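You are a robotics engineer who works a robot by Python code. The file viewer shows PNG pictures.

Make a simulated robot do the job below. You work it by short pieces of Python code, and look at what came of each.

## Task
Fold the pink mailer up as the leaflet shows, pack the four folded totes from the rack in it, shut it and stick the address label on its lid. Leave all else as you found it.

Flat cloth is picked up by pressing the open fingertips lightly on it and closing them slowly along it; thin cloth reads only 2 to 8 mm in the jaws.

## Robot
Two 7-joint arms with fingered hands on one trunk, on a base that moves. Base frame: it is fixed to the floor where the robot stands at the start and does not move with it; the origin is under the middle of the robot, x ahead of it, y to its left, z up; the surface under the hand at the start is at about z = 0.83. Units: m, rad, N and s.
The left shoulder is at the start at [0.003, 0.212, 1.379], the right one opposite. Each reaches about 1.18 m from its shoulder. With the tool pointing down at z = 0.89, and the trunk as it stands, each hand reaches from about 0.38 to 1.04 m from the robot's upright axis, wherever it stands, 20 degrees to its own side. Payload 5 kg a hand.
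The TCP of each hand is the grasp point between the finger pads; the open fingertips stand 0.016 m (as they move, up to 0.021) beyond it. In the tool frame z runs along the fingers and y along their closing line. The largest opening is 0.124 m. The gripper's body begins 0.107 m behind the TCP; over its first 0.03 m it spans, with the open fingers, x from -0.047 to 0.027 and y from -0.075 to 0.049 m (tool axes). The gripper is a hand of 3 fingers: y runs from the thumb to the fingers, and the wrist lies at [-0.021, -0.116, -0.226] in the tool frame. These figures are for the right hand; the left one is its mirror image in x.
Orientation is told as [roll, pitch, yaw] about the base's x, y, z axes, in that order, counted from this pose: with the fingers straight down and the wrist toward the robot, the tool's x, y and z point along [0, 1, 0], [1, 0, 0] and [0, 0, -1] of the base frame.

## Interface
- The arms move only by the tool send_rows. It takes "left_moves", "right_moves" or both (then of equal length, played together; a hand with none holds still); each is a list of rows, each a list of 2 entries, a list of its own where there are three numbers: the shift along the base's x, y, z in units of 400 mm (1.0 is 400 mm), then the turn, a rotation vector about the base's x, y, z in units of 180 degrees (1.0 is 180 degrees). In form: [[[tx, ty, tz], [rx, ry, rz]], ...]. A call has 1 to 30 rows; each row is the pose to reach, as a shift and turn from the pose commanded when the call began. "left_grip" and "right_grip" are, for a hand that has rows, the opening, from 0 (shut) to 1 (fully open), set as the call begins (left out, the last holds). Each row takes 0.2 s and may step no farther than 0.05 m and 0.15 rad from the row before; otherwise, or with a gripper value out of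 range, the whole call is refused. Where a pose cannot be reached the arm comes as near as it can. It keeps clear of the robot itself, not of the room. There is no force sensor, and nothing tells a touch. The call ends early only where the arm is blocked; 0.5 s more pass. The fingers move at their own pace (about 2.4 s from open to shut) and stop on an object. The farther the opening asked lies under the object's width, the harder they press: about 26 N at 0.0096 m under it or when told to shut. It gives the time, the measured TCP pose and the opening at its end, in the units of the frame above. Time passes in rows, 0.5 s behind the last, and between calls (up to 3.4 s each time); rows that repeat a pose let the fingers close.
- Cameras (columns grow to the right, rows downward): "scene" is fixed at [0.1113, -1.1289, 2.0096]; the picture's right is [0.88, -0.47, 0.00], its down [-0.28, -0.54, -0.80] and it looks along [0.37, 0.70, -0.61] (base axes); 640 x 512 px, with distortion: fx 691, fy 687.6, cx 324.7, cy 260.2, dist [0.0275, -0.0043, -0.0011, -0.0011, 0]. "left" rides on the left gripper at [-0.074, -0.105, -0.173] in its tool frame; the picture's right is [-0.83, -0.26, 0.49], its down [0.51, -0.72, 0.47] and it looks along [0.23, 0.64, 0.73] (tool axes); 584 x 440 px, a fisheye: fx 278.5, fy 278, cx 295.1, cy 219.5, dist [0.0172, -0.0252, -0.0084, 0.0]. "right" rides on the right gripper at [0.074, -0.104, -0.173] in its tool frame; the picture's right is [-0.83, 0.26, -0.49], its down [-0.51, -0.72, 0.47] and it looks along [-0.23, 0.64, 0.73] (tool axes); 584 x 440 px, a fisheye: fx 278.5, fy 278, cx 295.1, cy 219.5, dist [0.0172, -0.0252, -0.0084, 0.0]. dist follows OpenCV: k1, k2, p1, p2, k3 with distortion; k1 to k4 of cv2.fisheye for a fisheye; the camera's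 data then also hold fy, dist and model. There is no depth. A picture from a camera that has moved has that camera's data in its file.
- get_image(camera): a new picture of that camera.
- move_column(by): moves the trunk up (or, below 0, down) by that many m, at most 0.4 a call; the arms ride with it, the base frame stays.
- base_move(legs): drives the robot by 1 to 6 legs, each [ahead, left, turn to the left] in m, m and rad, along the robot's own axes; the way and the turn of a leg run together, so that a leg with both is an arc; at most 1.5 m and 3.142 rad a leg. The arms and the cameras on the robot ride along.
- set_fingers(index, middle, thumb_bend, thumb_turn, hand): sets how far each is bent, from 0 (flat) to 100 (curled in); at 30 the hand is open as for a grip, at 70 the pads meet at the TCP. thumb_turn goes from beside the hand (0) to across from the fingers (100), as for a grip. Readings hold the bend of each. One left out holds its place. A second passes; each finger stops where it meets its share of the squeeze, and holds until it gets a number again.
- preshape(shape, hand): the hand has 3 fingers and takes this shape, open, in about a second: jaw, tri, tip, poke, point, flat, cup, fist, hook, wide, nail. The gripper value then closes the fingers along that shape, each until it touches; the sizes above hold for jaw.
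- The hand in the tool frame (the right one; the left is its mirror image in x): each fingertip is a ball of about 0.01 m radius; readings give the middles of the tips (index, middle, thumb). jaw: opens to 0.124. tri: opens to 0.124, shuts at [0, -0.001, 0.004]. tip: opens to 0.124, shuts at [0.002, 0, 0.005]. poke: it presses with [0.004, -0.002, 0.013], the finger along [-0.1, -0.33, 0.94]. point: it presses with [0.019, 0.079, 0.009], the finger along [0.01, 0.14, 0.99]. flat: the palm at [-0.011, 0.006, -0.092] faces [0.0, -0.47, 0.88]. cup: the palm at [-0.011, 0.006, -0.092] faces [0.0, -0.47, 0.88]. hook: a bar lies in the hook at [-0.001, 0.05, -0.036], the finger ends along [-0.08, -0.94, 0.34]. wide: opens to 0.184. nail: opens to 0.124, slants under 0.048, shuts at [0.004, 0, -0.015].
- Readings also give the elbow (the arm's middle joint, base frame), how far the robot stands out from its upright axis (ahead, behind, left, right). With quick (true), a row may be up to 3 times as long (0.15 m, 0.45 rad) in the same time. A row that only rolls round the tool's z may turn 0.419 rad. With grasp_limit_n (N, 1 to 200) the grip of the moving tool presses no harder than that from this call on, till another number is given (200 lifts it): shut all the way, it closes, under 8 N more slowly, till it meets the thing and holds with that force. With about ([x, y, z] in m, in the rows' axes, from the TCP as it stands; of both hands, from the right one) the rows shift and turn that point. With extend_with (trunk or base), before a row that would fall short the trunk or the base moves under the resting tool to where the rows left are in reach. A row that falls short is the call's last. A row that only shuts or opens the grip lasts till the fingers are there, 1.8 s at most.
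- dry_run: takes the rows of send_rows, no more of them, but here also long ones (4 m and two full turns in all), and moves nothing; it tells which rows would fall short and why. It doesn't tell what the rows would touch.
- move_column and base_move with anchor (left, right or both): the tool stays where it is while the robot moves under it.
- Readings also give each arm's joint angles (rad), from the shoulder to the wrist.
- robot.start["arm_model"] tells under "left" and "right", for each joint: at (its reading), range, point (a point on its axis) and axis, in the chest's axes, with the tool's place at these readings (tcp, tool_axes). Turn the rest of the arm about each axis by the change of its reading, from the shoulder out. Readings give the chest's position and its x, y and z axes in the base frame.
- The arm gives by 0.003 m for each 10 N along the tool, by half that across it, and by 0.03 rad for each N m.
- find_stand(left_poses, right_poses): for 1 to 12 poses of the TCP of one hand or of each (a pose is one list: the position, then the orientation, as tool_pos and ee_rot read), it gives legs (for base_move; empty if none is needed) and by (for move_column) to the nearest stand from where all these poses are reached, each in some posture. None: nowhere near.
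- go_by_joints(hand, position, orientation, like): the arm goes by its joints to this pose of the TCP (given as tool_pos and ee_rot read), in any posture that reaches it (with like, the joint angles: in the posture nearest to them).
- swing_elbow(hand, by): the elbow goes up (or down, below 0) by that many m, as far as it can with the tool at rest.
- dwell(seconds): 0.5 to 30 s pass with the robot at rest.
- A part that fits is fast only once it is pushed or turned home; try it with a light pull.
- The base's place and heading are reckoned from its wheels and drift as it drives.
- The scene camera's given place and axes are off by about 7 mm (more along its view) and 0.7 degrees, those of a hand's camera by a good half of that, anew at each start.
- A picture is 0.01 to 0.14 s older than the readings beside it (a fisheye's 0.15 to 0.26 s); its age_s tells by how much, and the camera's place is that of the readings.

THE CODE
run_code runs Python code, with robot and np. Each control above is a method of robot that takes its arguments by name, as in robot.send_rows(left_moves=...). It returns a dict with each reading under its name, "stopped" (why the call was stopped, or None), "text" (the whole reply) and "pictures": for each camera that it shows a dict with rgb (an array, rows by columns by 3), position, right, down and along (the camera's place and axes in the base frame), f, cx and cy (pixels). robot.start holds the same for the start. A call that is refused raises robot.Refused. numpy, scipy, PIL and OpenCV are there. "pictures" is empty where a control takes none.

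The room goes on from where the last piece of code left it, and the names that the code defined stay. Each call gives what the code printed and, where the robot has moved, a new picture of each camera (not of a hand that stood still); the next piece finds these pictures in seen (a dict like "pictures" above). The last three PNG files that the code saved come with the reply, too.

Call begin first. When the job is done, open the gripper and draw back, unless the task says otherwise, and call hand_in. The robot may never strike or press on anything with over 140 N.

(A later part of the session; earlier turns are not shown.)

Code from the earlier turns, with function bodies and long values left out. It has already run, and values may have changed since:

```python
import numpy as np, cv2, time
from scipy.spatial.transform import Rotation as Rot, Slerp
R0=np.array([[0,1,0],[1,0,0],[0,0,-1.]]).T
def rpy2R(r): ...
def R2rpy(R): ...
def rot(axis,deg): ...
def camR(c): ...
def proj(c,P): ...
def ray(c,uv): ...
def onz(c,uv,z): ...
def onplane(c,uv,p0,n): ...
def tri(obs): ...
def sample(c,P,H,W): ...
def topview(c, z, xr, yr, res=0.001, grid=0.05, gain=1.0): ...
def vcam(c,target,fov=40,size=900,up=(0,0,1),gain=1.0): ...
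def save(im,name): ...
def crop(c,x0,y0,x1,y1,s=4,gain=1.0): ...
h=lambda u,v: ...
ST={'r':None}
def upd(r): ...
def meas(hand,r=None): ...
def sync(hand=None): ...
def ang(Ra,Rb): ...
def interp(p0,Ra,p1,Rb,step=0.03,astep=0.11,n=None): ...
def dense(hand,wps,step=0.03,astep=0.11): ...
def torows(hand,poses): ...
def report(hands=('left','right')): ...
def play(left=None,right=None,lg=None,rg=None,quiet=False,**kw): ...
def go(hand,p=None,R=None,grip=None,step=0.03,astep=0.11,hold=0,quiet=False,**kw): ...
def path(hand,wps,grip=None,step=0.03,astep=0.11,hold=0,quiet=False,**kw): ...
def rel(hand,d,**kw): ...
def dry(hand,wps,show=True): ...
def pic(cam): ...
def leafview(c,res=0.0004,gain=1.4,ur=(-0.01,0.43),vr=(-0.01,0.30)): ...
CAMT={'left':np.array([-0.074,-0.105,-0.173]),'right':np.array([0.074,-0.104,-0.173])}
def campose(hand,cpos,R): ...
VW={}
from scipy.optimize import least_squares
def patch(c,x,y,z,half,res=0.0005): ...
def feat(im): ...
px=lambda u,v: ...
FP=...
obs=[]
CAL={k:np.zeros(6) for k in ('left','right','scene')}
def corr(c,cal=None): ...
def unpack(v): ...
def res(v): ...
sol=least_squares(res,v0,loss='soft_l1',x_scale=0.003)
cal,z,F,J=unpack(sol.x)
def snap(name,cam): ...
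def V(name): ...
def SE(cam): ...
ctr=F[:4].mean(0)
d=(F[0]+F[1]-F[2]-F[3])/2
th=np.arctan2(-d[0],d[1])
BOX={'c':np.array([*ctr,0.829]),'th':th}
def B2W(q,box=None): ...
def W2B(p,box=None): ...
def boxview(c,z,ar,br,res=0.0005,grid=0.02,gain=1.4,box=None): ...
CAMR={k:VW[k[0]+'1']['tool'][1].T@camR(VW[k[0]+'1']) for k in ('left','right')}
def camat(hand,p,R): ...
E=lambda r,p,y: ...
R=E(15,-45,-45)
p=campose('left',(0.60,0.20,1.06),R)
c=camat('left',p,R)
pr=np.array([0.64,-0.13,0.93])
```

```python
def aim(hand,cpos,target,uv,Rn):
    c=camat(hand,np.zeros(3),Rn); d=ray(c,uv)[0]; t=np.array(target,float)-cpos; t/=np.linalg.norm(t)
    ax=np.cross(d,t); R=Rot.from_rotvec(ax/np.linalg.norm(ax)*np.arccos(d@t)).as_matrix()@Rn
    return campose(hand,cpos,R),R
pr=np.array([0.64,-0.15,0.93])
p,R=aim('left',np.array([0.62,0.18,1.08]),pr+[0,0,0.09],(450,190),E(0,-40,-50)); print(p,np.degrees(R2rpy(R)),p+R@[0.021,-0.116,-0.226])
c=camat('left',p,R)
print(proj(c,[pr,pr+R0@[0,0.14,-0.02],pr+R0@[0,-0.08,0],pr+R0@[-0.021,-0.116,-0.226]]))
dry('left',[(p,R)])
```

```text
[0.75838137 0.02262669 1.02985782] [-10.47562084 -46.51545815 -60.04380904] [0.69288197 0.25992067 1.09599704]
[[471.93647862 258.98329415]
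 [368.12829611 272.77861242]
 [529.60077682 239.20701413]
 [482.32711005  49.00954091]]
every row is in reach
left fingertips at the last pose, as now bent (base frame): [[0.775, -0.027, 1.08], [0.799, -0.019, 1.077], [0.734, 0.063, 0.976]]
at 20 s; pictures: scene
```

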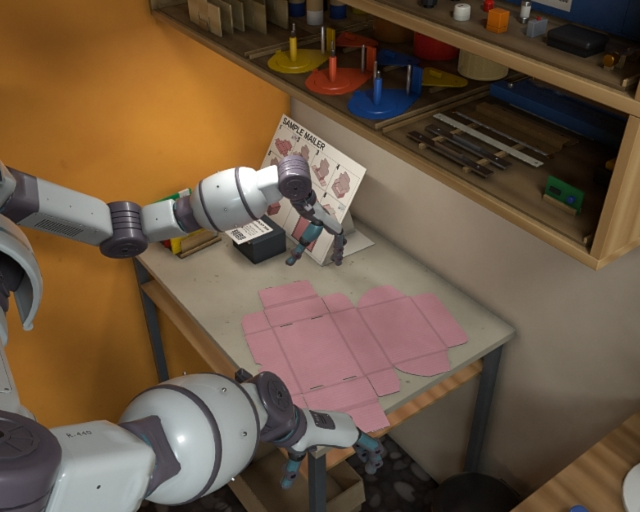

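```python
path('left',[((0.72,0.10,1.0),E(0,-10,-20)),(p,R)])
path('right',[((0.6,-0.25,0.98),R0),(pr,R0)])
def toolview(c,hand,res=0.0005,yr=(-0.2,0.16),zr=(-0.3,0.04),x=0.0,gain=1.5,grid=0.02):
    p,R=meas(hand); Y,Z=np.meshgrid(np.arange(yr[1],yr[0],-res),np.arange(*zr,res))
    P=p+np.stack([np.full_like(Y,x),Y,Z],-1)@R.T
    im=np.clip(sample(c,P,*Y.shape)*gain,0,255).astype(np.uint8).copy()
    for z in np.arange(np.ceil(zr[0]/grid)*grid,zr[1],grid):
        r=int(round((z-zr[0])/res)); cv2.putText(im,'%d'%round(z*1000),(2,r+4),0,0.35,(255,255,0),1)
        for y in np.arange(np.ceil(yr[0]/grid)*grid,yr[1],grid): cv2.drawMarker(im,(int(round((yr[1]-y)/res)),r),(0,0,255),cv2.MARKER_CROSS,4,1)
    for y in np.arange(np.ceil(yr[0]/grid/2)*grid*2,yr[1],grid*2): cv2.putText(im,'%d'%round(y*1000),(int(round((yr[1]-y)/res))-12,12),0,0.35,(255,255,0),1)
    for t in ST['r'][hand+'_fingertips']: cv2.circle(im,(int((yr[1]-t[1])/res),int((t[2]-zr[0])/res)),int(0.01/res),(0,255,0),1)
    return im
c=snap('h0','left'); save(toolview(c,'right',0.0003),'a')
ims=[]
for sh,g in (('jaw',0),('nail',1),('nail',0.3),('nail',0),('poke',None),('point',None),('flat',None),('hook',None),('fist',None),('wide',None),('tip',0.0),('cup',None)):
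    if ST['r']['right_shape']!=sh: upd(robot.preshape(shape=sh,hand='right'))
    if g is not None: go('right',grip=g,hold=3,quiet=True)
    upd(robot.dwell(seconds=1))
    r=ST['r']; print(sh,g,r['right_bend'],r['right_fingertips'],r['right_finger_gap'])
    c=snap('h','left'); im=toolview(c,'right',0.0005,(-0.13,0.16),(-0.17,0.03)); cv2.putText(im,f'{sh} {g}',(60,40),0,0.7,(255,255,255),2); ims.append(im)
save(np.vstack([np.hstack(ims[0:3]),np.hstack(ims[3:6])]),'b'); save(np.vstack([np.hstack(ims[6:9]),np.hstack(ims[9:12])]),'c')
```

```text
left pos [0.7588 0.0211 1.0307] rpy [-10.7 -46.6 -60.1] err mm [ 0.4 -1.5  0.8] deg [-0.2  0.1 -0.2] gap 0.1237 bend [30.0, 30.0, 30.0, 97.0]
right pos [ 0.6412 -0.1498  0.9276] rpy [-0.1  0.3 -0.5] err mm [ 1.2  0.2 -2.4] deg [-0.1  0.3 -0.5] gap 0.1238 bend [30.0, 30.0, 30.0, 97.0]
jaw 0 [35.0, 71.0, 74.0, 100.0] [[0.0088, 0.0606, 0.0071], [-0.0164, 0.0048, 0.0044], [0.0013, -0.007, 0.0048]] 0.0241
nail 1 [32.0, 93.0, 34.0, 97.0] [[0.0006, 0.0657, 0.0049], [-0.0127, -0.0038, -0.0559], [-0.0001, -0.0734, 0.0018]] 0.1129
nail 0.3 [70.0, 93.0, 50.0, 100.0] [[0.0033, 0.0278, -0.0153], [-0.0127, -0.0038, -0.0559], [0.0029, -0.029, -0.0159]] 0.037
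nail 0 [76.0, 100.0, 55.0, 100.0] [[0.0069, 0.0048, -0.0155], [-0.0133, -0.0025, -0.0706], [0.0028, -0.0087, -0.0169]] 0.0
poke None [71.0, 93.0, 100.0, 100.0] [[0.0043, 0.0016, 0.0041], [-0.0131, -0.004, -0.0566], [0.0092, -0.0038, -0.0505]] 0.0
point None [28.0, 100.0, 100.0, 87.0] [[0.0194, 0.077, 0.0005], [-0.014, -0.0085, -0.0706], [0.0226, 0.0365, -0.0327]] 0.1193
flat None [0.0, 0.0, 32.0, 0.0] [[0.0164, 0.119, -0.0298], [-0.0145, 0.1304, -0.0228], [0.0519, 0.0691, -0.0582]] 0.0002
hook None [58.0, 52.0, 77.0, 13.0] [[0.0122, 0.0431, -0.0189], [-0.0145, 0.0472, -0.0118], [0.0624, 0.0594, -0.0506]] 0.0401
fist None [100.0, 100.0, 84.0, 83.0] [[0.0094, -0.0058, -0.0691], [-0.0135, -0.0087, -0.0695], [0.0266, 0.0212, -0.0229]] 0.0001
wide None [15.0, 16.0, 0.0, 100.0] [[0.0089, 0.1014, -0.0195], [-0.0157, 0.1019, -0.0182], [-0.0001, -0.103, -0.0195]] 0.1837
tip 0.0 [70.0, 97.0, 70.0, 100.0] [[0.0039, 0.0054, 0.0054], [-0.0127, -0.0035, -0.0644], [-0.0056, -0.008, 0.0043]] 0.0
cup None [0.0, 0.0, 76.0, 24.0] [[0.0253, 0.122, -0.0348], [-0.0127, 0.1356, -0.0284], [0.0676, 0.049, -0.0433]] 0.0599
at 67 s; pictures: scene, right, left, a.png, b.png, c.png
```

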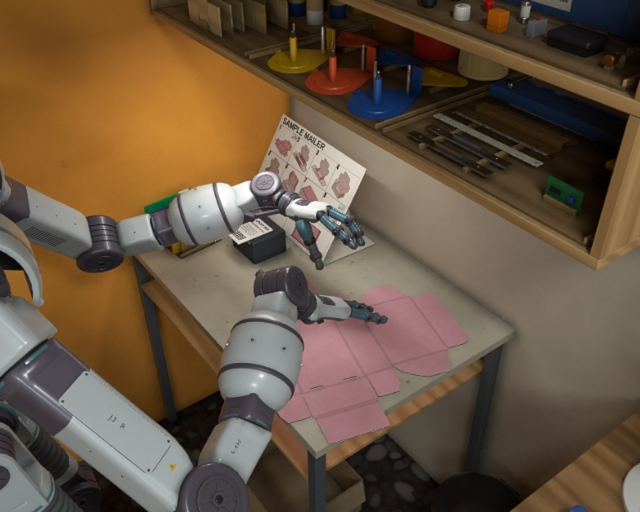

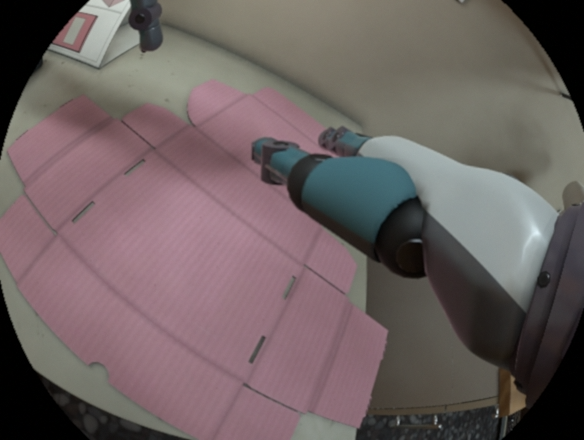

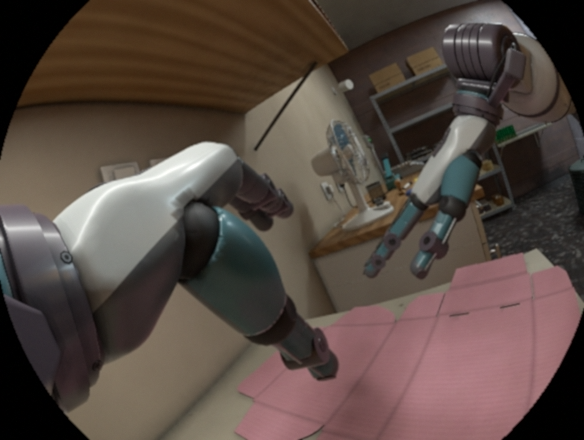

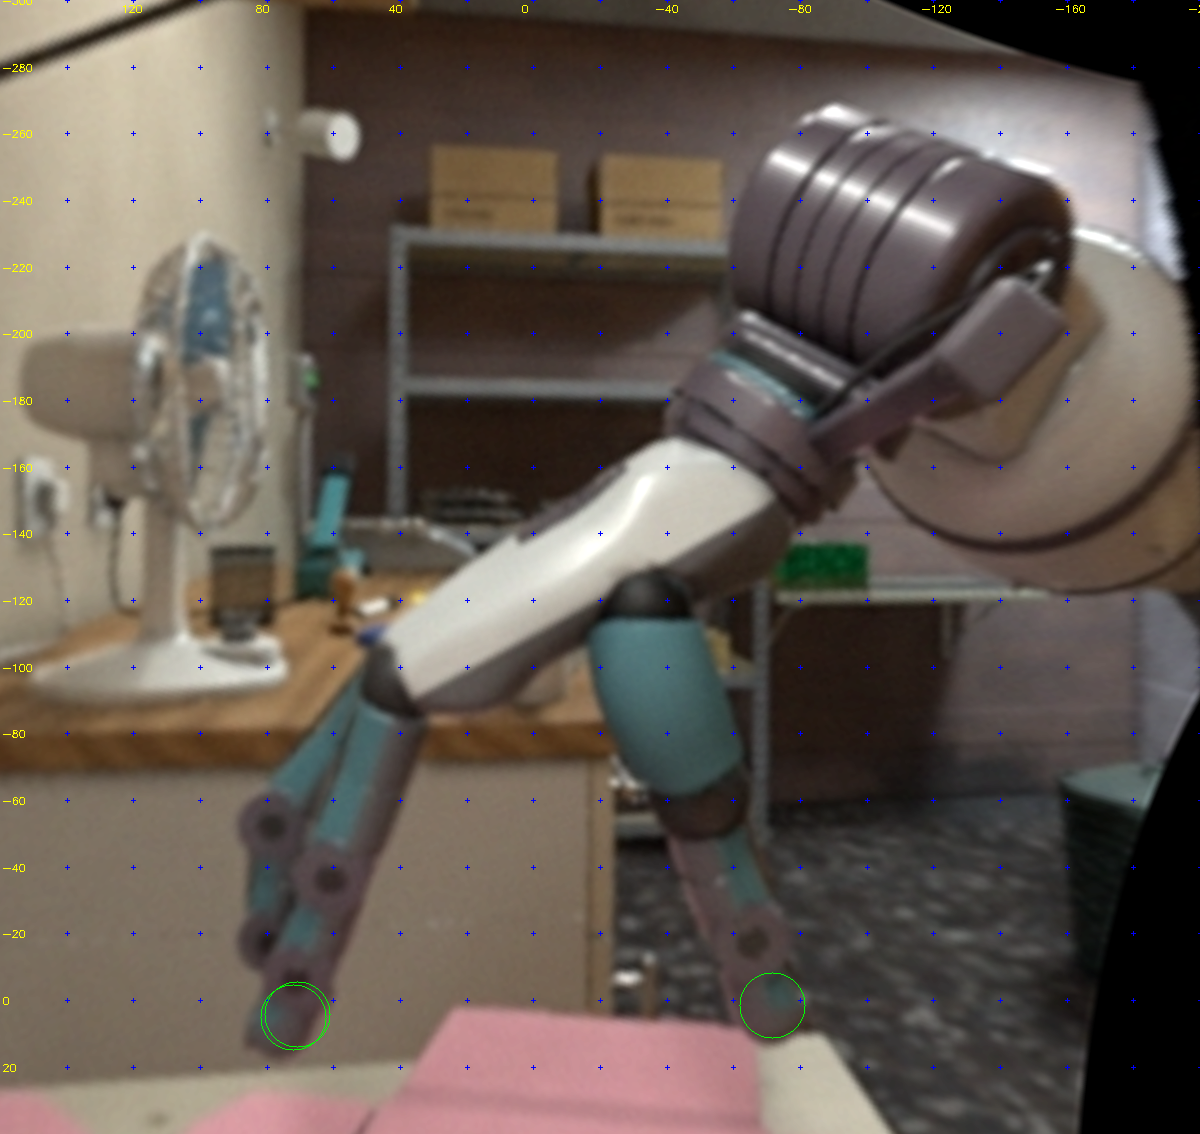

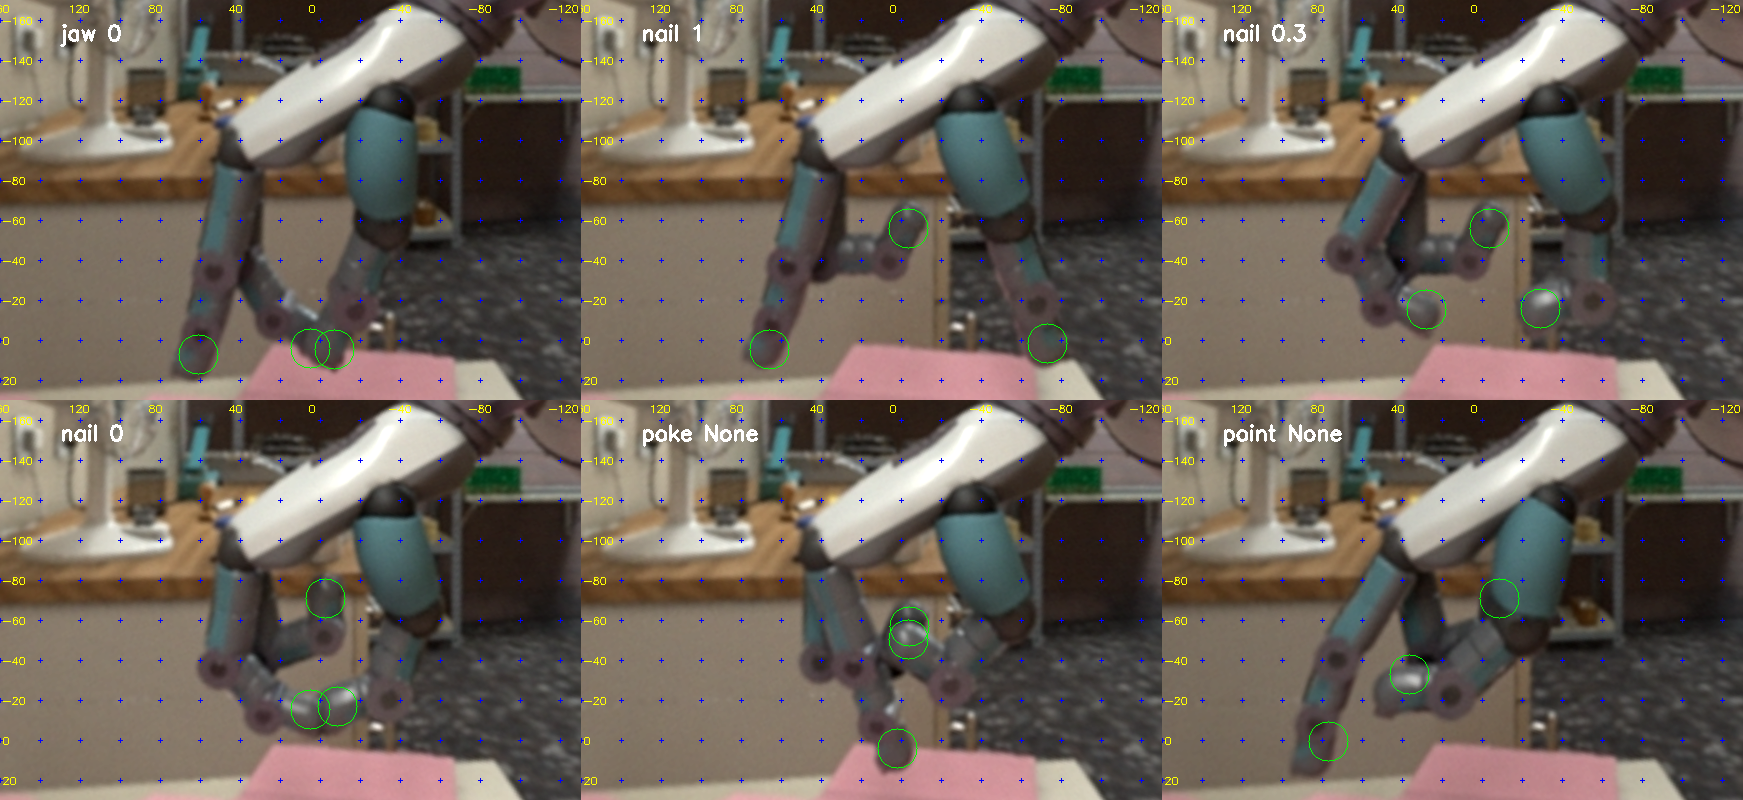

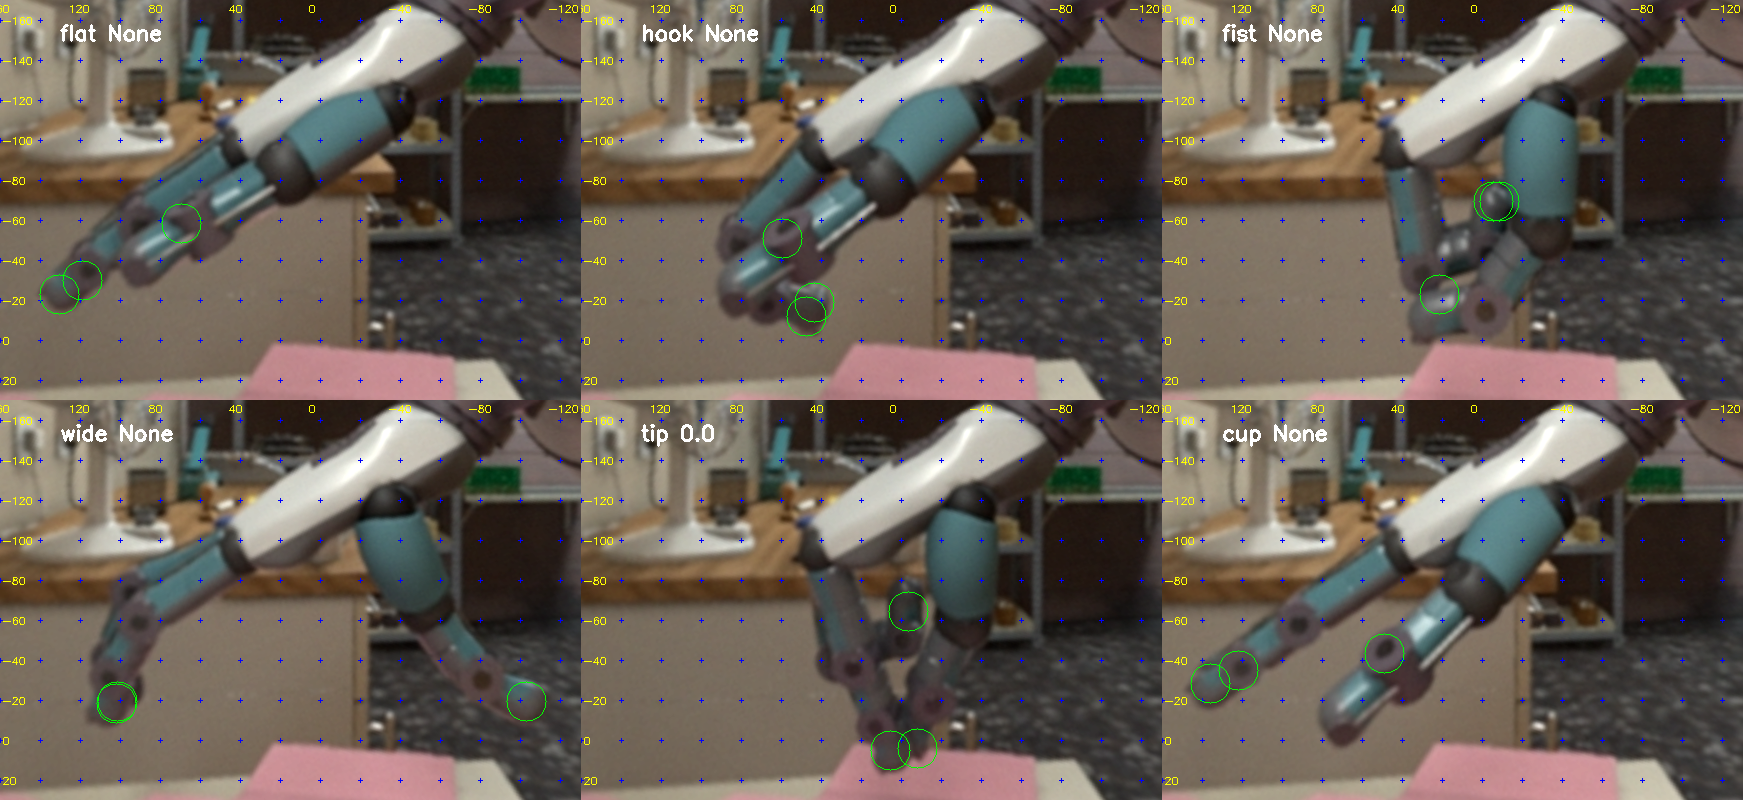

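```python
c=V('h'); print('shelf corner',tri([(V('s0'),(597,269)),(c,(349,51))]))
upd(robot.preshape(shape='jaw',hand='right'))
for g in (1,0.7,0.5,0.3,0.15,0.05,0,1,0):
    go('right',grip=g,hold=3,quiet=True); upd(robot.dwell(seconds=1)); r=ST['r']; print(g,r['right_bend'],r['right_fingertips'],r['right_finger_gap'])
go('right',grip=1,hold=3,quiet=True)
FT={}
upd(robot.set_fingers(hand='right',thumb_bend=0,thumb_turn=100))
ims=[]
for b in (0,10,20,30,40,50,60,70,80,90,100):
    upd(robot.set_fingers(hand='right',index=b,middle=b)); upd(robot.dwell(seconds=0.7)); r=ST['r']; print(b,r['right_bend'],r['right_fingertips'][:2]); FT['f',b]=r['right_fingertips'][:2]
    if b in (0,20,40,50,60,80):
        c=snap('h','left'); im=toolview(c,'right',0.0005,(-0.13,0.16),(-0.17,0.03)); cv2.putText(im,f'{b}',(60,40),0,0.7,(255,255,255),2); ims.append(im)
upd(robot.set_fingers(hand='right',index=0,middle=0))
for b in (0,10,20,30,40,50,60,70,80,90,100):
    upd(robot.set_fingers(hand='right',thumb_bend=b)); upd(robot.dwell(seconds=0.7)); r=ST['r']; print(b,r['right_bend'],r['right_fingertips'][2]); FT['t',b]=r['right_fingertips'][2]
save(np.vstack([np.hstack(ims[0:3]),np.hstack(ims[3:6])]),'b')
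```

```text
shelf corner (array([ 0.76728077, -0.66467159,  1.44525486]), [[-0.2, 1.3], [-0.5, -0.3]])
1 [30.0, 30.0, 30.0, 97.0] [[0.0087, 0.0712, 0.0039], [-0.0157, 0.0716, 0.0055], [-0.0004, -0.0716, 0.0019]] 0.1236
0.7 [42.0, 42.0, 41.0, 99.0] [[0.0077, 0.0523, 0.0057], [-0.0145, 0.0529, 0.0047], [-0.001, -0.0546, 0.0039]] 0.0888
0.5 [50.0, 50.0, 50.0, 100.0] [[0.0088, 0.0401, 0.0047], [-0.016, 0.0403, 0.0047], [0.0006, -0.0424, 0.004]] 0.0621
0.3 [58.0, 58.0, 57.0, 100.0] [[0.0092, 0.0279, 0.0049], [-0.0149, 0.028, 0.0051], [-0.0003, -0.0284, 0.0037]] 0.0387
0.15 [64.0, 64.0, 65.0, 100.0] [[0.0079, 0.0194, 0.0057], [-0.0159, 0.0189, 0.005], [0.0, -0.0202, 0.0039]] 0.0175
0.05 [68.0, 69.0, 68.0, 100.0] [[0.0094, 0.0118, 0.0054], [-0.0155, 0.0113, 0.0038], [-0.0004, -0.0143, 0.003]] 0.0072
0 [71.0, 71.0, 72.0, 100.0] [[0.012, 0.0023, 0.0039], [-0.0157, 0.005, 0.0036], [-0.0024, -0.0017, 0.0007]] 0.0
1 [31.0, 30.0, 33.0, 97.0] [[0.0088, 0.0685, 0.0048], [-0.0157, 0.0716, 0.0044], [-0.0001, -0.0738, 0.0014]] 0.118
0 [33.0, 71.0, 66.0, 100.0] [[0.0087, 0.0647, 0.0064], [-0.0165, 0.0056, 0.0043], [0.0007, -0.0169, 0.0025]] 0.0374
0 [19.0, 4.0, 5.0, 95.0] [[0.0128, 0.0892, -0.004], [-0.0148, 0.1239, -0.019]]
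10 [10.0, 10.0, 5.0, 94.0] [[0.0125, 0.103, -0.0139], [-0.0146, 0.1138, -0.0085]]
20 [21.0, 20.0, 5.0, 95.0] [[0.0094, 0.0867, -0.0033], [-0.0159, 0.0936, 0.0006]]
30 [32.0, 30.0, 5.0, 95.0] [[0.009, 0.0705, 0.0041], [-0.0158, 0.0726, 0.0044]]
40 [40.0, 40.0, 5.0, 95.0] [[0.0079, 0.0571, 0.0054], [-0.0158, 0.0556, 0.0052]]
50 [50.0, 50.0, 5.0, 95.0] [[0.0079, 0.0413, 0.0048], [-0.0162, 0.0411, 0.0055]]
60 [60.0, 60.0, 5.0, 95.0] [[0.0074, 0.0252, 0.005], [-0.0154, 0.025, 0.0052]]
70 [70.0, 70.0, 5.0, 95.0] [[0.0085, 0.0099, 0.0046], [-0.0145, 0.0099, 0.0048]]
80 [79.0, 80.0, 4.0, 94.0] [[0.0076, -0.0118, -0.0156], [-0.0141, -0.011, -0.0199]]
90 [89.0, 90.0, 4.0, 95.0] [[0.007, -0.0202, -0.0417], [-0.0121, -0.0168, -0.0461]]
100 [98.0, 100.0, 4.0, 95.0] [[0.0083, -0.0087, -0.0676], [-0.0128, -0.0093, -0.0686]]
0 [37.0, 32.0, 4.0, 95.0] [0.0019, -0.0947, -0.0087]
10 [13.0, 11.0, 17.0, 95.0] [0.0009, -0.0909, -0.0057]
20 [0.0, 0.0, 25.0, 100.0] [-0.0004, -0.083, -0.0024]
30 [0.0, 0.0, 30.0, 98.0] [-0.0003, -0.0731, 0.0018]
40 [0.0, 0.0, 32.0, 100.0] [-0.001, -0.0712, 0.001]
50 [0.0, 0.0, 32.0, 100.0] [-0.0038, -0.064, 0.0036]
60 [0.0, 0.0, 32.0, 100.0] [-0.0039, -0.0495, 0.007]
70 [0.0, 0.0, 32.0, 100.0] [-0.003, -0.0279, 0.0079]
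80 [0.0, 0.0, 18.0, 100.0] [-0.001, -0.016, 0.0078]
90 [0.0, 0.0, 83.0, 83.0] [0.0054, 0.0122, -0.0045]
100 [0.0, 0.0, 100.0, 60.0] [0.0276, 0.0255, -0.0176]
at 145 s; pictures: scene, right, b.png
```

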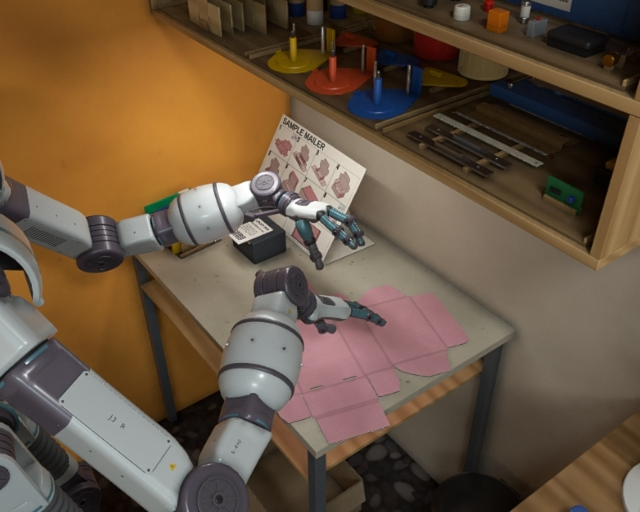

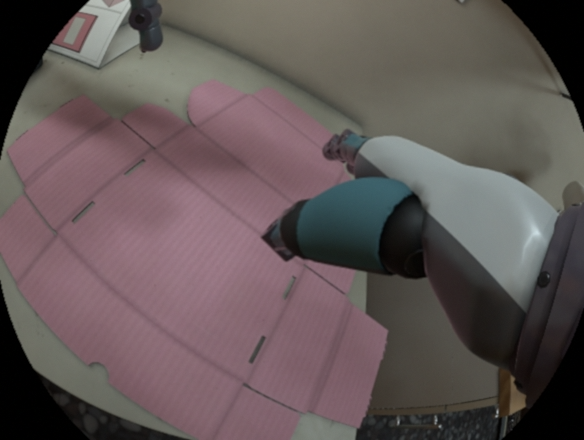

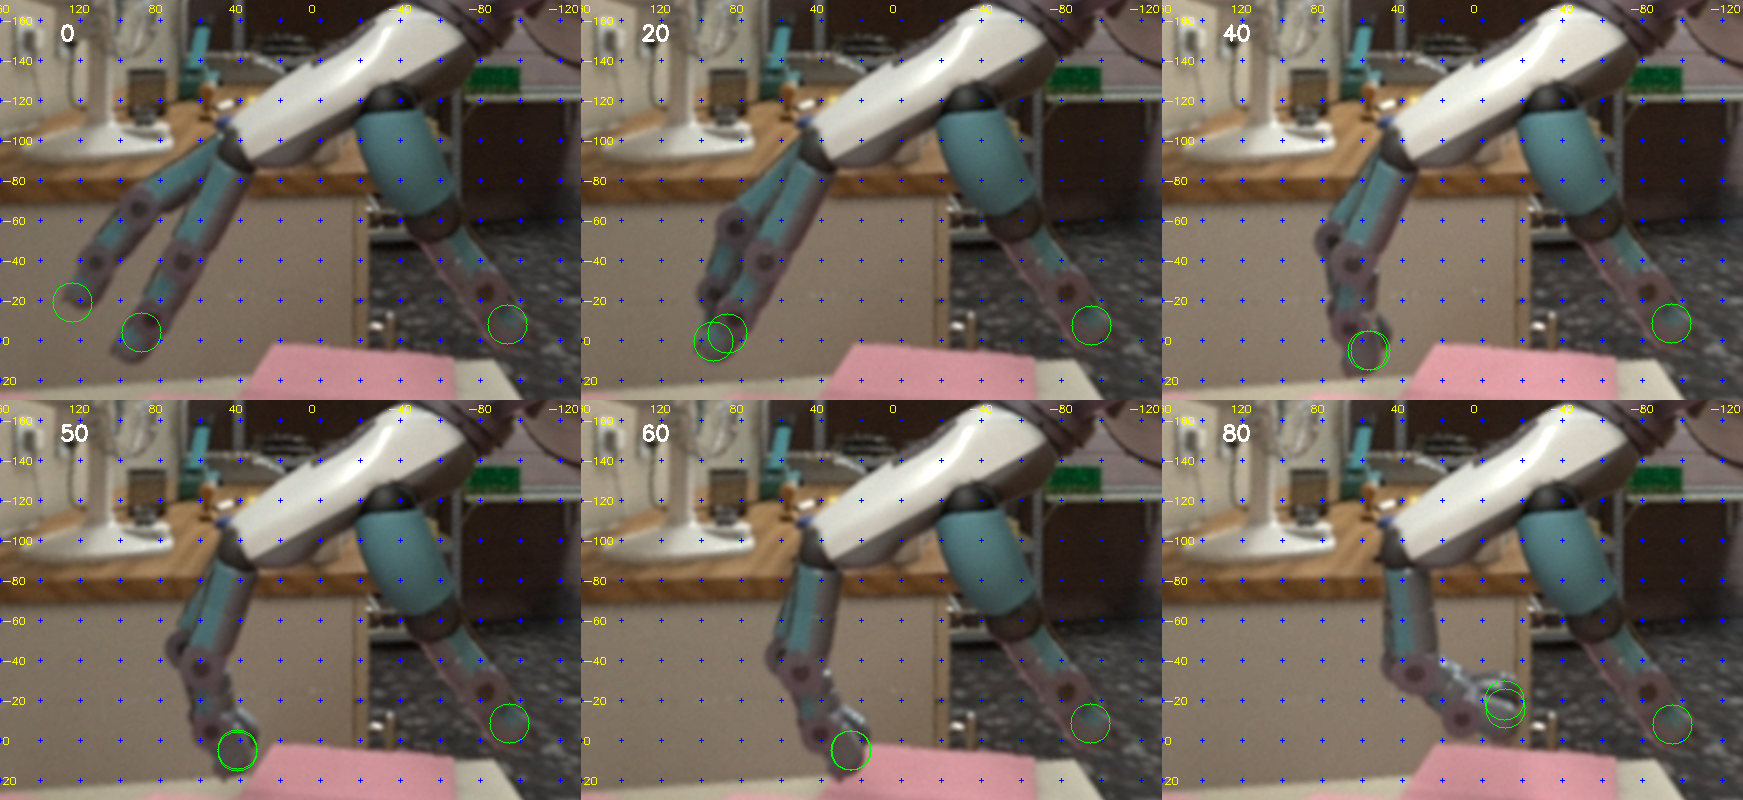

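```python
lib3 = r'''
from matplotlib.path import Path as MPath
'''
lib3 = r'''
TH=0.0018
def mir(P): return [(a,-b) for a,b in P]
PAN={}  # name: (parent, hinge point, hinge axis, outline), flat coordinates in mm; a positive angle folds inward
PAN['base']=(None,None,None,[(-76.5,-118),(76.5,-118),(76.5,118),(-76.5,118)])
PAN['F']=('base',(-76.5,0),(0,1,0),[(-76.5,-114.5),(-76.5,114.5),(-149.5,114.5),(-149.5,-114.5)])
PAN['K']=('base',(76.5,0),(0,-1,0),[(76.5,-114.5),(76.5,114.5),(149.5,114.5),(149.5,-114.5)])
PAN['lid']=('K',(149.5,0),(0,-1,0),[(149.5,-107),(149.5,107),(299.5,107),(299.5,-107)])
PAN['T']=('lid',(299.5,0),(0,-1,0),[(299.5,-102),(299.5,102),(355,102),(367,90),(367,-90),(355,-102)])
for s_,n_ in ((1,'L'),(-1,'R')):
    f_=(lambda P:P) if s_>0 else mir
    ear=[(79.5,114.5),(79.5,183),(82,186.5),(132,186.5),(144.5,160),(147.5,114.5)]
    PAN['eK'+n_]=('K',(0,114.5*s_),(s_,0,0),f_(ear))
    PAN['eF'+n_]=('F',(0,114.5*s_),(s_,0,0),f_([(-a,b) for a,b in ear]))
    PAN['w'+n_]=('lid',(0,107*s_),(s_,0,0),f_([(152,107),(156,122),(168,139),(195,160),(218,171),(272,171),(293,107)]))
    PAN['o'+n_]=('base',(0,118*s_),(s_,0,0),f_([(-77,118),(77,118),(77,190.5),(-77,190.5)]))
    PAN['s'+n_]=('o'+n_,(0,190.5*s_),(s_,0,0),f_([(-74,190.5),(74,190.5),(74,198),(-74,198)]))
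    PAN['i'+n_]=('s'+n_,(0,198*s_),(s_,0,0),f_([(-74,198),(74,198),(72,268.5),(54,268.5),(53,271.5),(27,271.5),(26,268.5),(-26,268.5),(-27,271.5),(-53,271.5),(-54,268.5),(-72,268.5)]))
ANG={k:0.0 for k in PAN}
def fk(A=None,box=None):
    A=dict(ANG,**(A or {})); box=box or BOX
    Rb=rot('z',np.degrees(box['th']))@box.get('tilt',np.eye(3)); T={'base':(Rb,box['c']+np.array([0,0,TH/2]))}
    for k,(par,hp,ax,_) in PAN.items():
        if par is None: continue
        Rp,tp=T[par]; Rl=rot(ax,A[k]); h_=np.array([*hp,0])/1000
        T[k]=(Rp@Rl,tp+Rp@(h_-Rl@h_))
    return T
def ppt(k,a,b,n=0,A=None,box=None):
    R,t=fk(A,box)[k]; return t+R@np.array([a,b,n])/1000
def outline(k,T):
    R,t=T[k]; return np.array([[a,b,0] for a,b in PAN[k][3]])/1000@R.T+t
def overlay(c,A=None,box=None,s=2,names=None,gain=1.3,roi=None,col=(0,255,0)):
    im=np.clip(c['rgb']*gain,0,255).astype(np.uint8); im=cv2.resize(im,None,fx=s,fy=s,interpolation=cv2.INTER_CUBIC)
    T=fk(A,box)
    for k in (names if names is not None else PAN):
        P=outline(k,T); P=np.vstack([P,P[:1]])
        Q=np.vstack([np.linspace(P[i],P[i+1],max(2,int(np.linalg.norm(P[i+1]-P[i])/0.006))) for i in range(len(P)-1)])
        for u,v in (proj(c,Q)+0.5)*s-0.5:
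            if 0<=u<im.shape[1] and 0<=v<im.shape[0]: cv2.circle(im,(int(round(u)),int(round(v))),1,col,-1)
    if roi: im=im[roi[1]*s:roi[3]*s,roi[0]*s:roi[2]*s]
    return im
# hand as chains of (x,y,z,r) in mm, right hand
BODY={'wrist':[(-21,-116,-226,50),(-21,-116,-226,50)],'flange':[(-21,-100,-208,32),(-17,-62,-163,33)],
 'palm1':[(-20,-55,-150,20),(-18,38,-103,15)],'palm2':[(2,-55,-150,22),(12,33,-101,15)],'cam':[(74,-104,-173,20),(80,-125,-196,22)],'brk':[(15,-75,-165,10),(74,-115,-185,12)]}
SH={}
SH['jaw']={'index':[(10,42,-95,10),(9,60,-37,11),(9,71,4,10)],'middle':[(-15,48,-100,10),(-15,75,-52,11),(-16,77,-18,10),(-16,72,5,10)],'thumb':[(10,-33,-120,15),(4,-48,-65,16),(0,-66,-18,11),(0,-72,2,10)]}
SH['half']={'index':[(10,42,-95,10),(9,58,-37,11),(9,48,-6,10),(8,41,5,10)],'middle':[(-15,48,-100,10),(-15,68,-46,11),(-16,52,-12,10),(-16,41,5,10)],'thumb':[(10,-33,-120,15),(4,-42,-60,16),(0,-46,-16,11),(0,-42,4,10)]}
SH['shut']={'index':[(10,42,-95,10),(9,40,-36,11),(9,22,-6,10),(8,10,5,10)],'middle':[(-15,48,-100,10),(-15,50,-42,11),(-16,24,-10,10),(-16,10,5,10)],'thumb':[(10,-33,-120,15),(4,-32,-58,16),(0,-18,-15,11),(0,-11,4,10)]}
SH['flat']={'index':[(10,42,-95,10),(14,88,-58,11),(16,119,-30,10)],'middle':[(-15,48,-100,10),(-15,95,-58,11),(-14.5,130,-23,10)],'thumb':[(15,-35,-120,15),(38,12,-90,16),(48,48,-68,11),(52,69,-58,10)]}
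SH['point']={'index':[(10,42,-95,10),(15,68,-40,11),(19,78,1,10)],'middle':[(-15,48,-100,10),(-15,35,-38,11),(-14,0,-48,10),(-14,-8,-70,10)],'thumb':[(10,-33,-120,15),(12,-22,-55,16),(18,15,-25,11),(23,36,-33,10)]}
SH['poke']={'index':[(10,42,-95,10),(7,24,-36,11),(4,2,4,10)],'middle':[(-15,48,-100,10),(-14,41,-38,11),(-13,5,-38,10),(-13,-4,-57,10)],'thumb':[(10,-33,-120,15),(8,-52,-58,16),(8,-24,-27,11),(9,-4,-50,10)]}
_HC={}
def handloc(hand,shape):
    if (hand,shape) not in _HC:
        pts=[];nm=[]
        for k,ch in {**BODY,**SH[shape]}.items():
            ch=np.array(ch,float)
            for i in range(len(ch)-1):
                n=max(2,int(np.linalg.norm(ch[i+1,:3]-ch[i,:3])/6)+1); pts+=list(np.linspace(ch[i],ch[i+1],n)); nm+=[k]*n
        pts=np.array(pts)/1000
        if hand=='left': pts[:,0]*=-1
        _HC[hand,shape]=(pts,np.array(nm))
    return _HC[hand,shape]
def handpts(hand,shape,p,R):
    q,nm=handloc(hand,shape); return q[:,:3]@R.T+p,q[:,3],nm
def polyd(Q,poly):
    poly=np.array(poly,float)/1000; A=poly; B=np.roll(poly,-1,0); D=B-A
    t=np.clip(((Q[:,None,:2]-A)*D).sum(-1)/(D*D).sum(-1),0,1); d=np.linalg.norm(Q[:,None,:2]-A-t[...,None]*D,axis=-1).min(1)
    x,y=Q[:,0:1],Q[:,1:2]
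    with np.errstate(divide='ignore',invalid='ignore'):
        ins=(((A[:,1]>y)!=(B[:,1]>y))&(x<D[:,0]*(y-A[:,1])/D[:,1]+A[:,0])).sum(1)%2==1
    d[ins]=0; return np.hypot(d,Q[:,2])-TH/2
def boxd(P,c,Rb,hs):
    q=np.abs((P-c)@Rb)-hs; return np.linalg.norm(np.maximum(q,0),axis=1)+np.minimum(q.max(1),0)
TAB={'c':np.array([0.519,-0.3224,0.829]),'th':np.radians(8.8)}
def obstacles():
    Rt=rot('z',np.degrees(TAB['th'])); f=lambda q:B2W(q,TAB)
    return {'table':(f([0.305,0.48,-0.015]),Rt,np.array([0.305,0.48,0.015])),'leg':(f([0.03,0.03,-0.3]),Rt,np.array([0.025,0.025,0.3])),
      'rail':(f([0.305,0.48,-0.16]),Rt,np.array([0.30,0.475,0.02])),
      'shelf':(f([0.45,0.4,0.716]),Rt,np.array([0.26,0.78,0.1])),'wall':(f([0.72,0.4,0.3]),Rt,np.array([0.1,2,1.])),
      'disp':(np.array([0.705,0.385,0.868]),Rt,np.array([0.07,0.055,0.04])),'rack':(np.array([0.54,0.56,0.88]),Rt,np.array([0.085,0.1,0.05])),
      'leaf':(np.array([0.865,0.44,0.963]),rot('z',5.4)@rot('y',24.5),np.array([0.004,0.215,0.15]))}
def clear(hand,shape,p,R,A=None,box=None,lim=0.012,other=None,skip=()):
    P,r,nm=handpts(hand,shape,p,R); T=fk(A,box); out={}
    for k in PAN:
        if k in skip: continue
        Rk,t=T[k]; d=polyd((P-t)@Rk,PAN[k][3])-r; i=d.argmin()
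        if d[i]<lim: out[k]=(round(d[i]*1000,1),str(nm[i]))
    for k,o in obstacles().items():
        if k in skip: continue
        d=boxd(P,*o)-r; i=d.argmin()
        if d[i]<lim: out[k]=(round(d[i]*1000,1),str(nm[i]))
    if other:
        P2,r2,nm2=handpts('left' if hand=='right' else 'right',*other); d=np.linalg.norm(P[:,None]-P2,axis=-1)-r[:,None]-r2; i,j=np.unravel_index(d.argmin(),d.shape)
        if d[i,j]<lim+0.02: out['other']=(round(d[i,j]*1000,1),str(nm[i])+'-'+str(nm2[j]))
    return {k:(float(v[0]),v[1]) for k,v in out.items()}
def EB(r,p,y,box=None): return rot('z',np.degrees((box or BOX)['th']))@E(r,p,y)
def Bm(a,b,z,box=None): return B2W(np.array([a,b,z])/1000,box)
def tips(hand):
    p,R=meas(hand); return np.array(ST['r'][hand+'_fingertips'])@R.T+p
def tipsB(hand): return (W2B(tips(hand))*1000).round(1)
def at(hand,tip,P,R):
    t=np.array(tip,float)/1000*(np.array([-1,1,1]) if hand=='left' else 1); return (np.array(P)-R@t,R)
'''
open('lib3.py','w').write(lib3); exec(lib3)
c=V('r3'); print(onz(c,[[0,0]],0.829))
# table corner and edges from the rectified picture (box frame, mm)
e1=onz(c,proj(c,Bm(-103,-274,2)),0.829)[0]; e2=onz(c,proj(c,Bm(160,-198,2)),0.829)[0]; print(e1,e2,np.degrees(np.arctan2(*(e2-e1)[1::-1])))
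s=V('s0'); print(onz(s,[h(246,476),h(632,905),h(1030,660)],0.829).round(4))
save(overlay(V('s1'),roi=(200,250,520,470),s=4),'a'); save(overlay(V('l2')),'b')
```

```text
[[ 0.60438138 -0.68275513  0.829     ]]
[ 0.51910537 -0.32290944  0.829     ] [ 0.79185691 -0.28268673  0.829     ] 8.388954239149793
[[ 0.3771  0.6315  0.829 ]
 [ 0.5172 -0.3269  0.829 ]
 [ 1.1271 -0.2352  0.829 ]]
at 145 s; pictures: a.png, b.png
```

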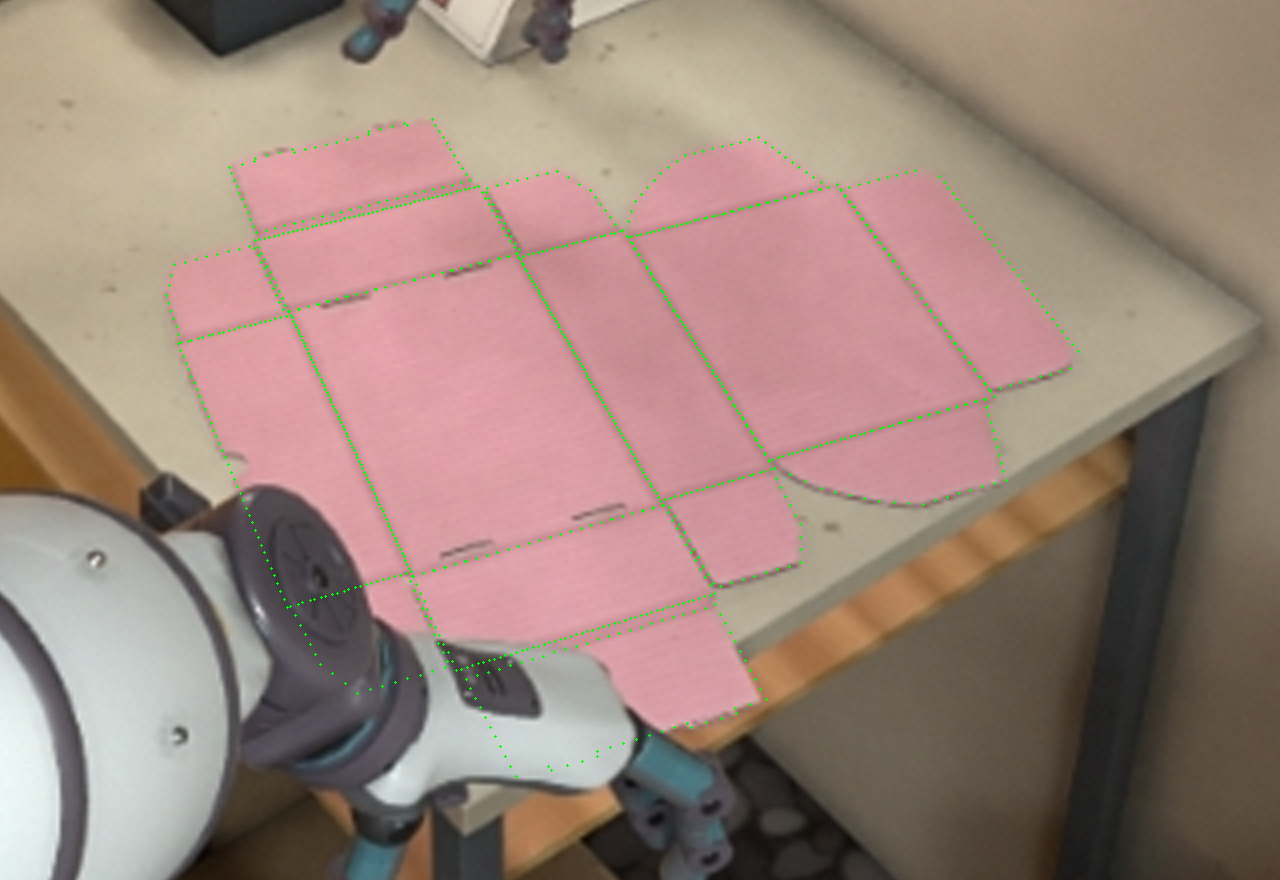

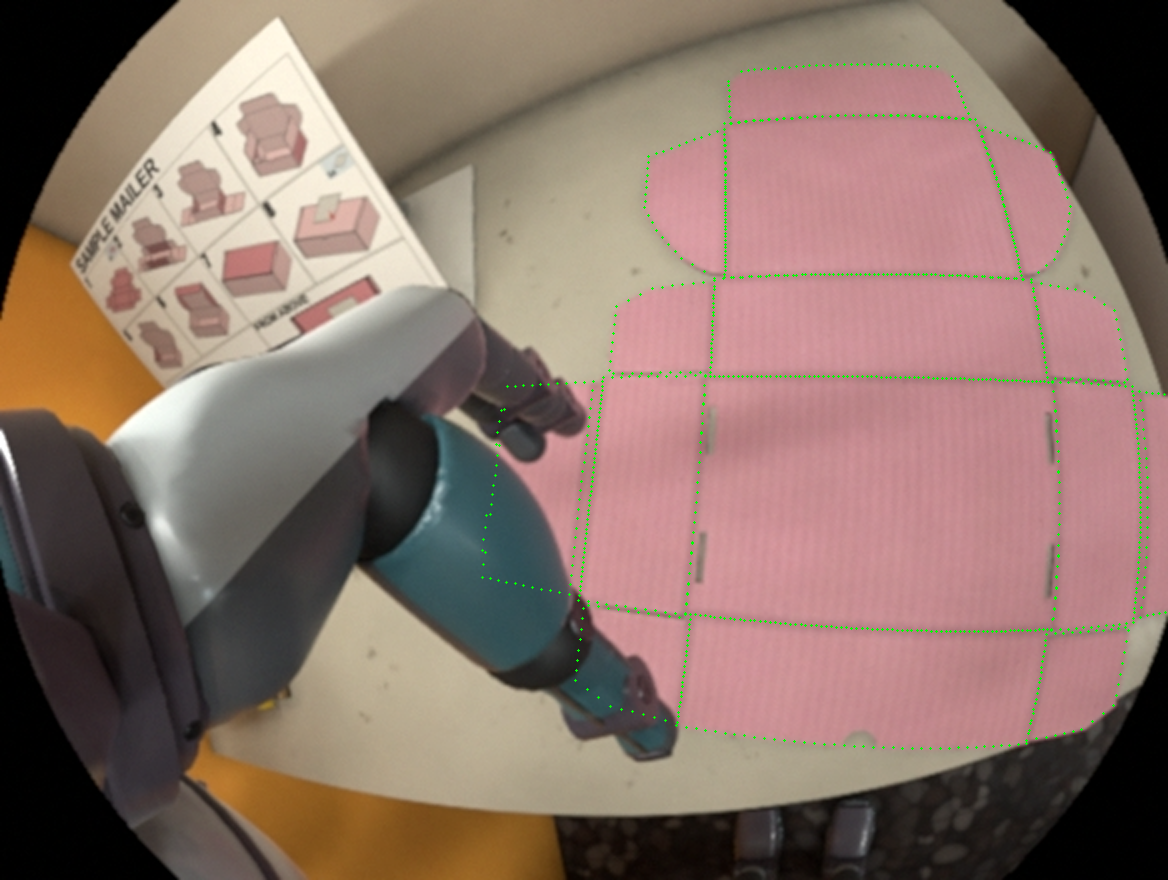

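```python
TAB.update(c=np.array([0.518,-0.324,0.829]),th=np.radians(8.4))
def shape(hand,sh,wait=1.0):
    upd(robot.preshape(shape=sh,hand=hand)); upd(robot.dwell(seconds=wait)); print(hand,sh,ST['r'][hand+'_bend'],ST['r'][hand+'_fingertips'])
path('right',[((0.55,-0.3,1.0),R0),((0.45,-0.42,1.0),E(0,0,10))])
shape('right','flat')
Rh=EB(0,1,-85)
dry('left',[(Bm(40,10,100),Rh),(Bm(40,10,17),Rh),(Bm(40,10,17)+[-0.065,-0.04,0],Rh)])
go('left',Bm(40,10,100),Rh)
go('left',Bm(40,10,26),Rh,step=0.02)
for z in (23,21,19,17,15,13):
    go('left',Bm(40,10,z),Rh,hold=1,quiet=True); p,R=meas('left'); print(z,(W2B(p)*1000).round(1),ST['r']['left_fingertips'],tipsB('left')[:,2])
print(ST['r']['left_joint angles'],ST['r']['left_elbow'],ST['r']['chest position'])
```

```text
right pos [ 0.4503 -0.4212  0.9983] rpy [ 0.1  0.  10.1] err mm [ 0.3 -1.2 -1.7] deg [0.1 0.  0.1] gap 0.0712 bend [0.0, 0.0, 100.0, 29.0]
right flat [0.0, 0.0, 32.0, 0.0] [[0.0163, 0.1186, -0.0301], [-0.0147, 0.1311, -0.024], [0.0525, 0.0688, -0.0583]]
every row is in reach
left fingertips at the last pose, as now bent (base frame): [[0.621, -0.172, 0.841], [0.646, -0.174, 0.84], [0.637, -0.029, 0.845]]
left pos [ 0.7001 -0.0625  0.928 ] rpy [  0.    1.2 -92.4] err mm [ 1.2 -2.3 -1. ] deg [ 0.2 -0.   0.4] gap 0.1237 bend [30.0, 30.0, 30.0, 97.0]
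left pos [ 0.6996 -0.0609  0.8541] rpy [ -0.1   1.  -92.5] err mm [ 0.7 -0.7 -0.9] deg [-0.   0.1  0.3] gap 0.1237 bend [30.0, 30.0, 30.0, 97.0]
23 [40.1 10.2 20.8] [[-0.0092, 0.0717, 0.004], [0.0164, 0.0714, 0.0048], [-0.0006, -0.0719, 0.0021]] [15.6 14.8 19.9]
21 [39.7  9.2 20.9] [[-0.0092, 0.0717, 0.004], [0.0156, 0.0705, 0.0049], [-0.0006, -0.0719, 0.0021]] [15.8 15.  19.9]
19 [39.5  8.7 20.4] [[-0.0092, 0.0717, 0.004], [0.0156, 0.0705, 0.0049], [-0.0006, -0.0719, 0.0021]] [15.6 14.8 19.1]
17 [39.4  8.9 20.5] [[-0.0092, 0.0717, 0.004], [0.0156, 0.0705, 0.0049], [-0.0006, -0.0719, 0.0021]] [16.3 15.4 18.6]
15 [39.4  8.9 18.8] [[-0.0092, 0.0717, 0.004], [0.0156, 0.0705, 0.0049], [-0.0006, -0.0719, 0.0021]] [15.1 14.2 16.4]
13 [39.7  9.  19.1] [[-0.0092, 0.0717, 0.004], [0.0155, 0.0711, 0.0054], [-0.0006, -0.0719, 0.0021]] [15.6 14.3 16.4]
[0.937, 0.257, -0.904, 1.192, 1.3, -1.255, -1.033] [0.3619, 0.303, 1.0787] [-0.0184, 0.0003, 1.3815]
at 157 s; pictures: scene, right, left
```

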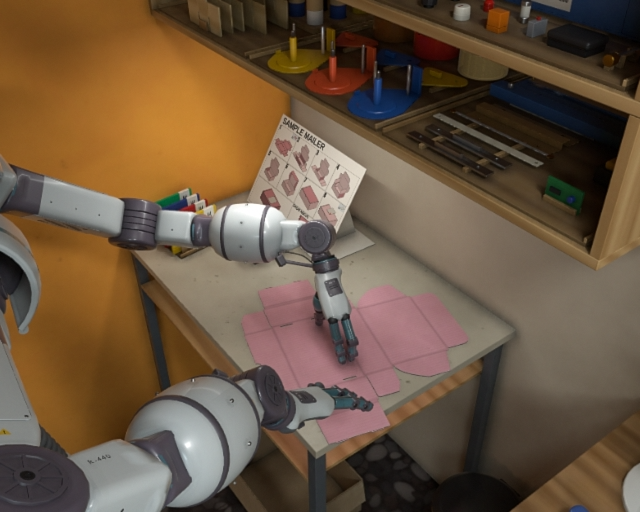

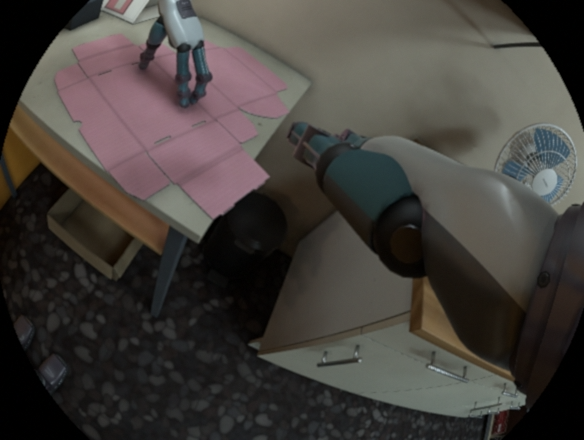

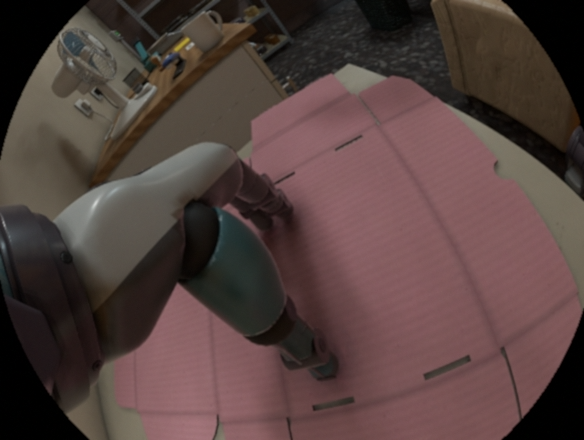

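```python
VWcal={k:VW[k] for k in ('s0','r0','l0','r1','r2','r3','l1','l2','l3','s1')}
keys=[k for k in VWcal if k[0]!='s']
def res2(v):
    cal,z,F,J=unpack(v); out=[]
    for k,c in VWcal.items():
        cc=dict(cal)
        if k in keys: cc[c['cam']]=cal[c['cam']]+J[keys.index(k)]
        c2=corr(c,cc); o=[q for q in obs if q[1]==k]
        P=np.array([[*F[q[0]],z] for q in o]); out.append(((proj(c2,P)-np.array([q[2] for q in o]))/0.5).ravel())
    out+= [v[0:3]/0.003,v[3:6]/0.006,v[6:9]/0.003,v[9:12]/0.006,v[12:15]/0.008,v[15:18]/0.012,(F-np.array(FP)).ravel()/0.05,(J[:,:3]/0.0005).ravel(),(J[:,3:]/0.0015).ravel(),[(z-0.8323)/0.0007]]
    return np.concatenate(out)
sol=least_squares(res2,sol.x,loss='soft_l1',x_scale=0.003); cal,z,F,J=unpack(sol.x); CAL.update({k:v.copy() for k,v in cal.items()}); print({k:(v*1000).round(1) for k,v in cal.items()},z,F[:4].mean(0))
BOX['c']=np.array([*F[:4].mean(0),0.8305]); TAB['c'][2]=0.8305
Rh=EB(0,-0.5,-85)
go('left',Bm(40,10,14),Rh,hold=1); print(tipsB('left'))
d=rot('z',8.4)@np.array([-0.07,-0.03,0])
rel('left',d,step=0.006,hold=1)
BOX['c']=BOX['c']+d
c=snap('x','left'); save(overlay(c),'a'); save(overlay(snap('y','scene'),roi=(200,250,520,490),s=4),'b')
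```

```text
{'left': array([-2.6, -1.2, -1.2, -1.7,  1.3, -1.6]), 'right': array([-0.3,  2.5,  4.3, 10.6,  1.2, -1.8]), 'scene': array([-2.2,  1.2, -3.6,  4.5,  6.3,  9. ])} 0.8321759000509875 [ 0.65777849 -0.06486497]
left pos [ 0.6991 -0.0627  0.8469] rpy [  0.1  -1.1 -92.4] err mm [ 0.3 -2.4  2.4] deg [-0.7 -0.1  0.3] gap 0.124 bend [30.0, 29.0, 30.0, 97.0]
[[ 38.1 -64.6  13.8]
 [ 63.2 -64.   13. ]
 [ 33.4  79.2  12.9]]
left pos [ 0.6358 -0.1004  0.847 ] rpy [  0.   -1.2 -92.2] err mm [ 1.9 -0.2  2.5] deg [-0.7  0.   0.5] gap 0.124 bend [30.0, 30.0, 30.0, 97.0]
at 161 s; pictures: scene, left, a.png, b.png
```

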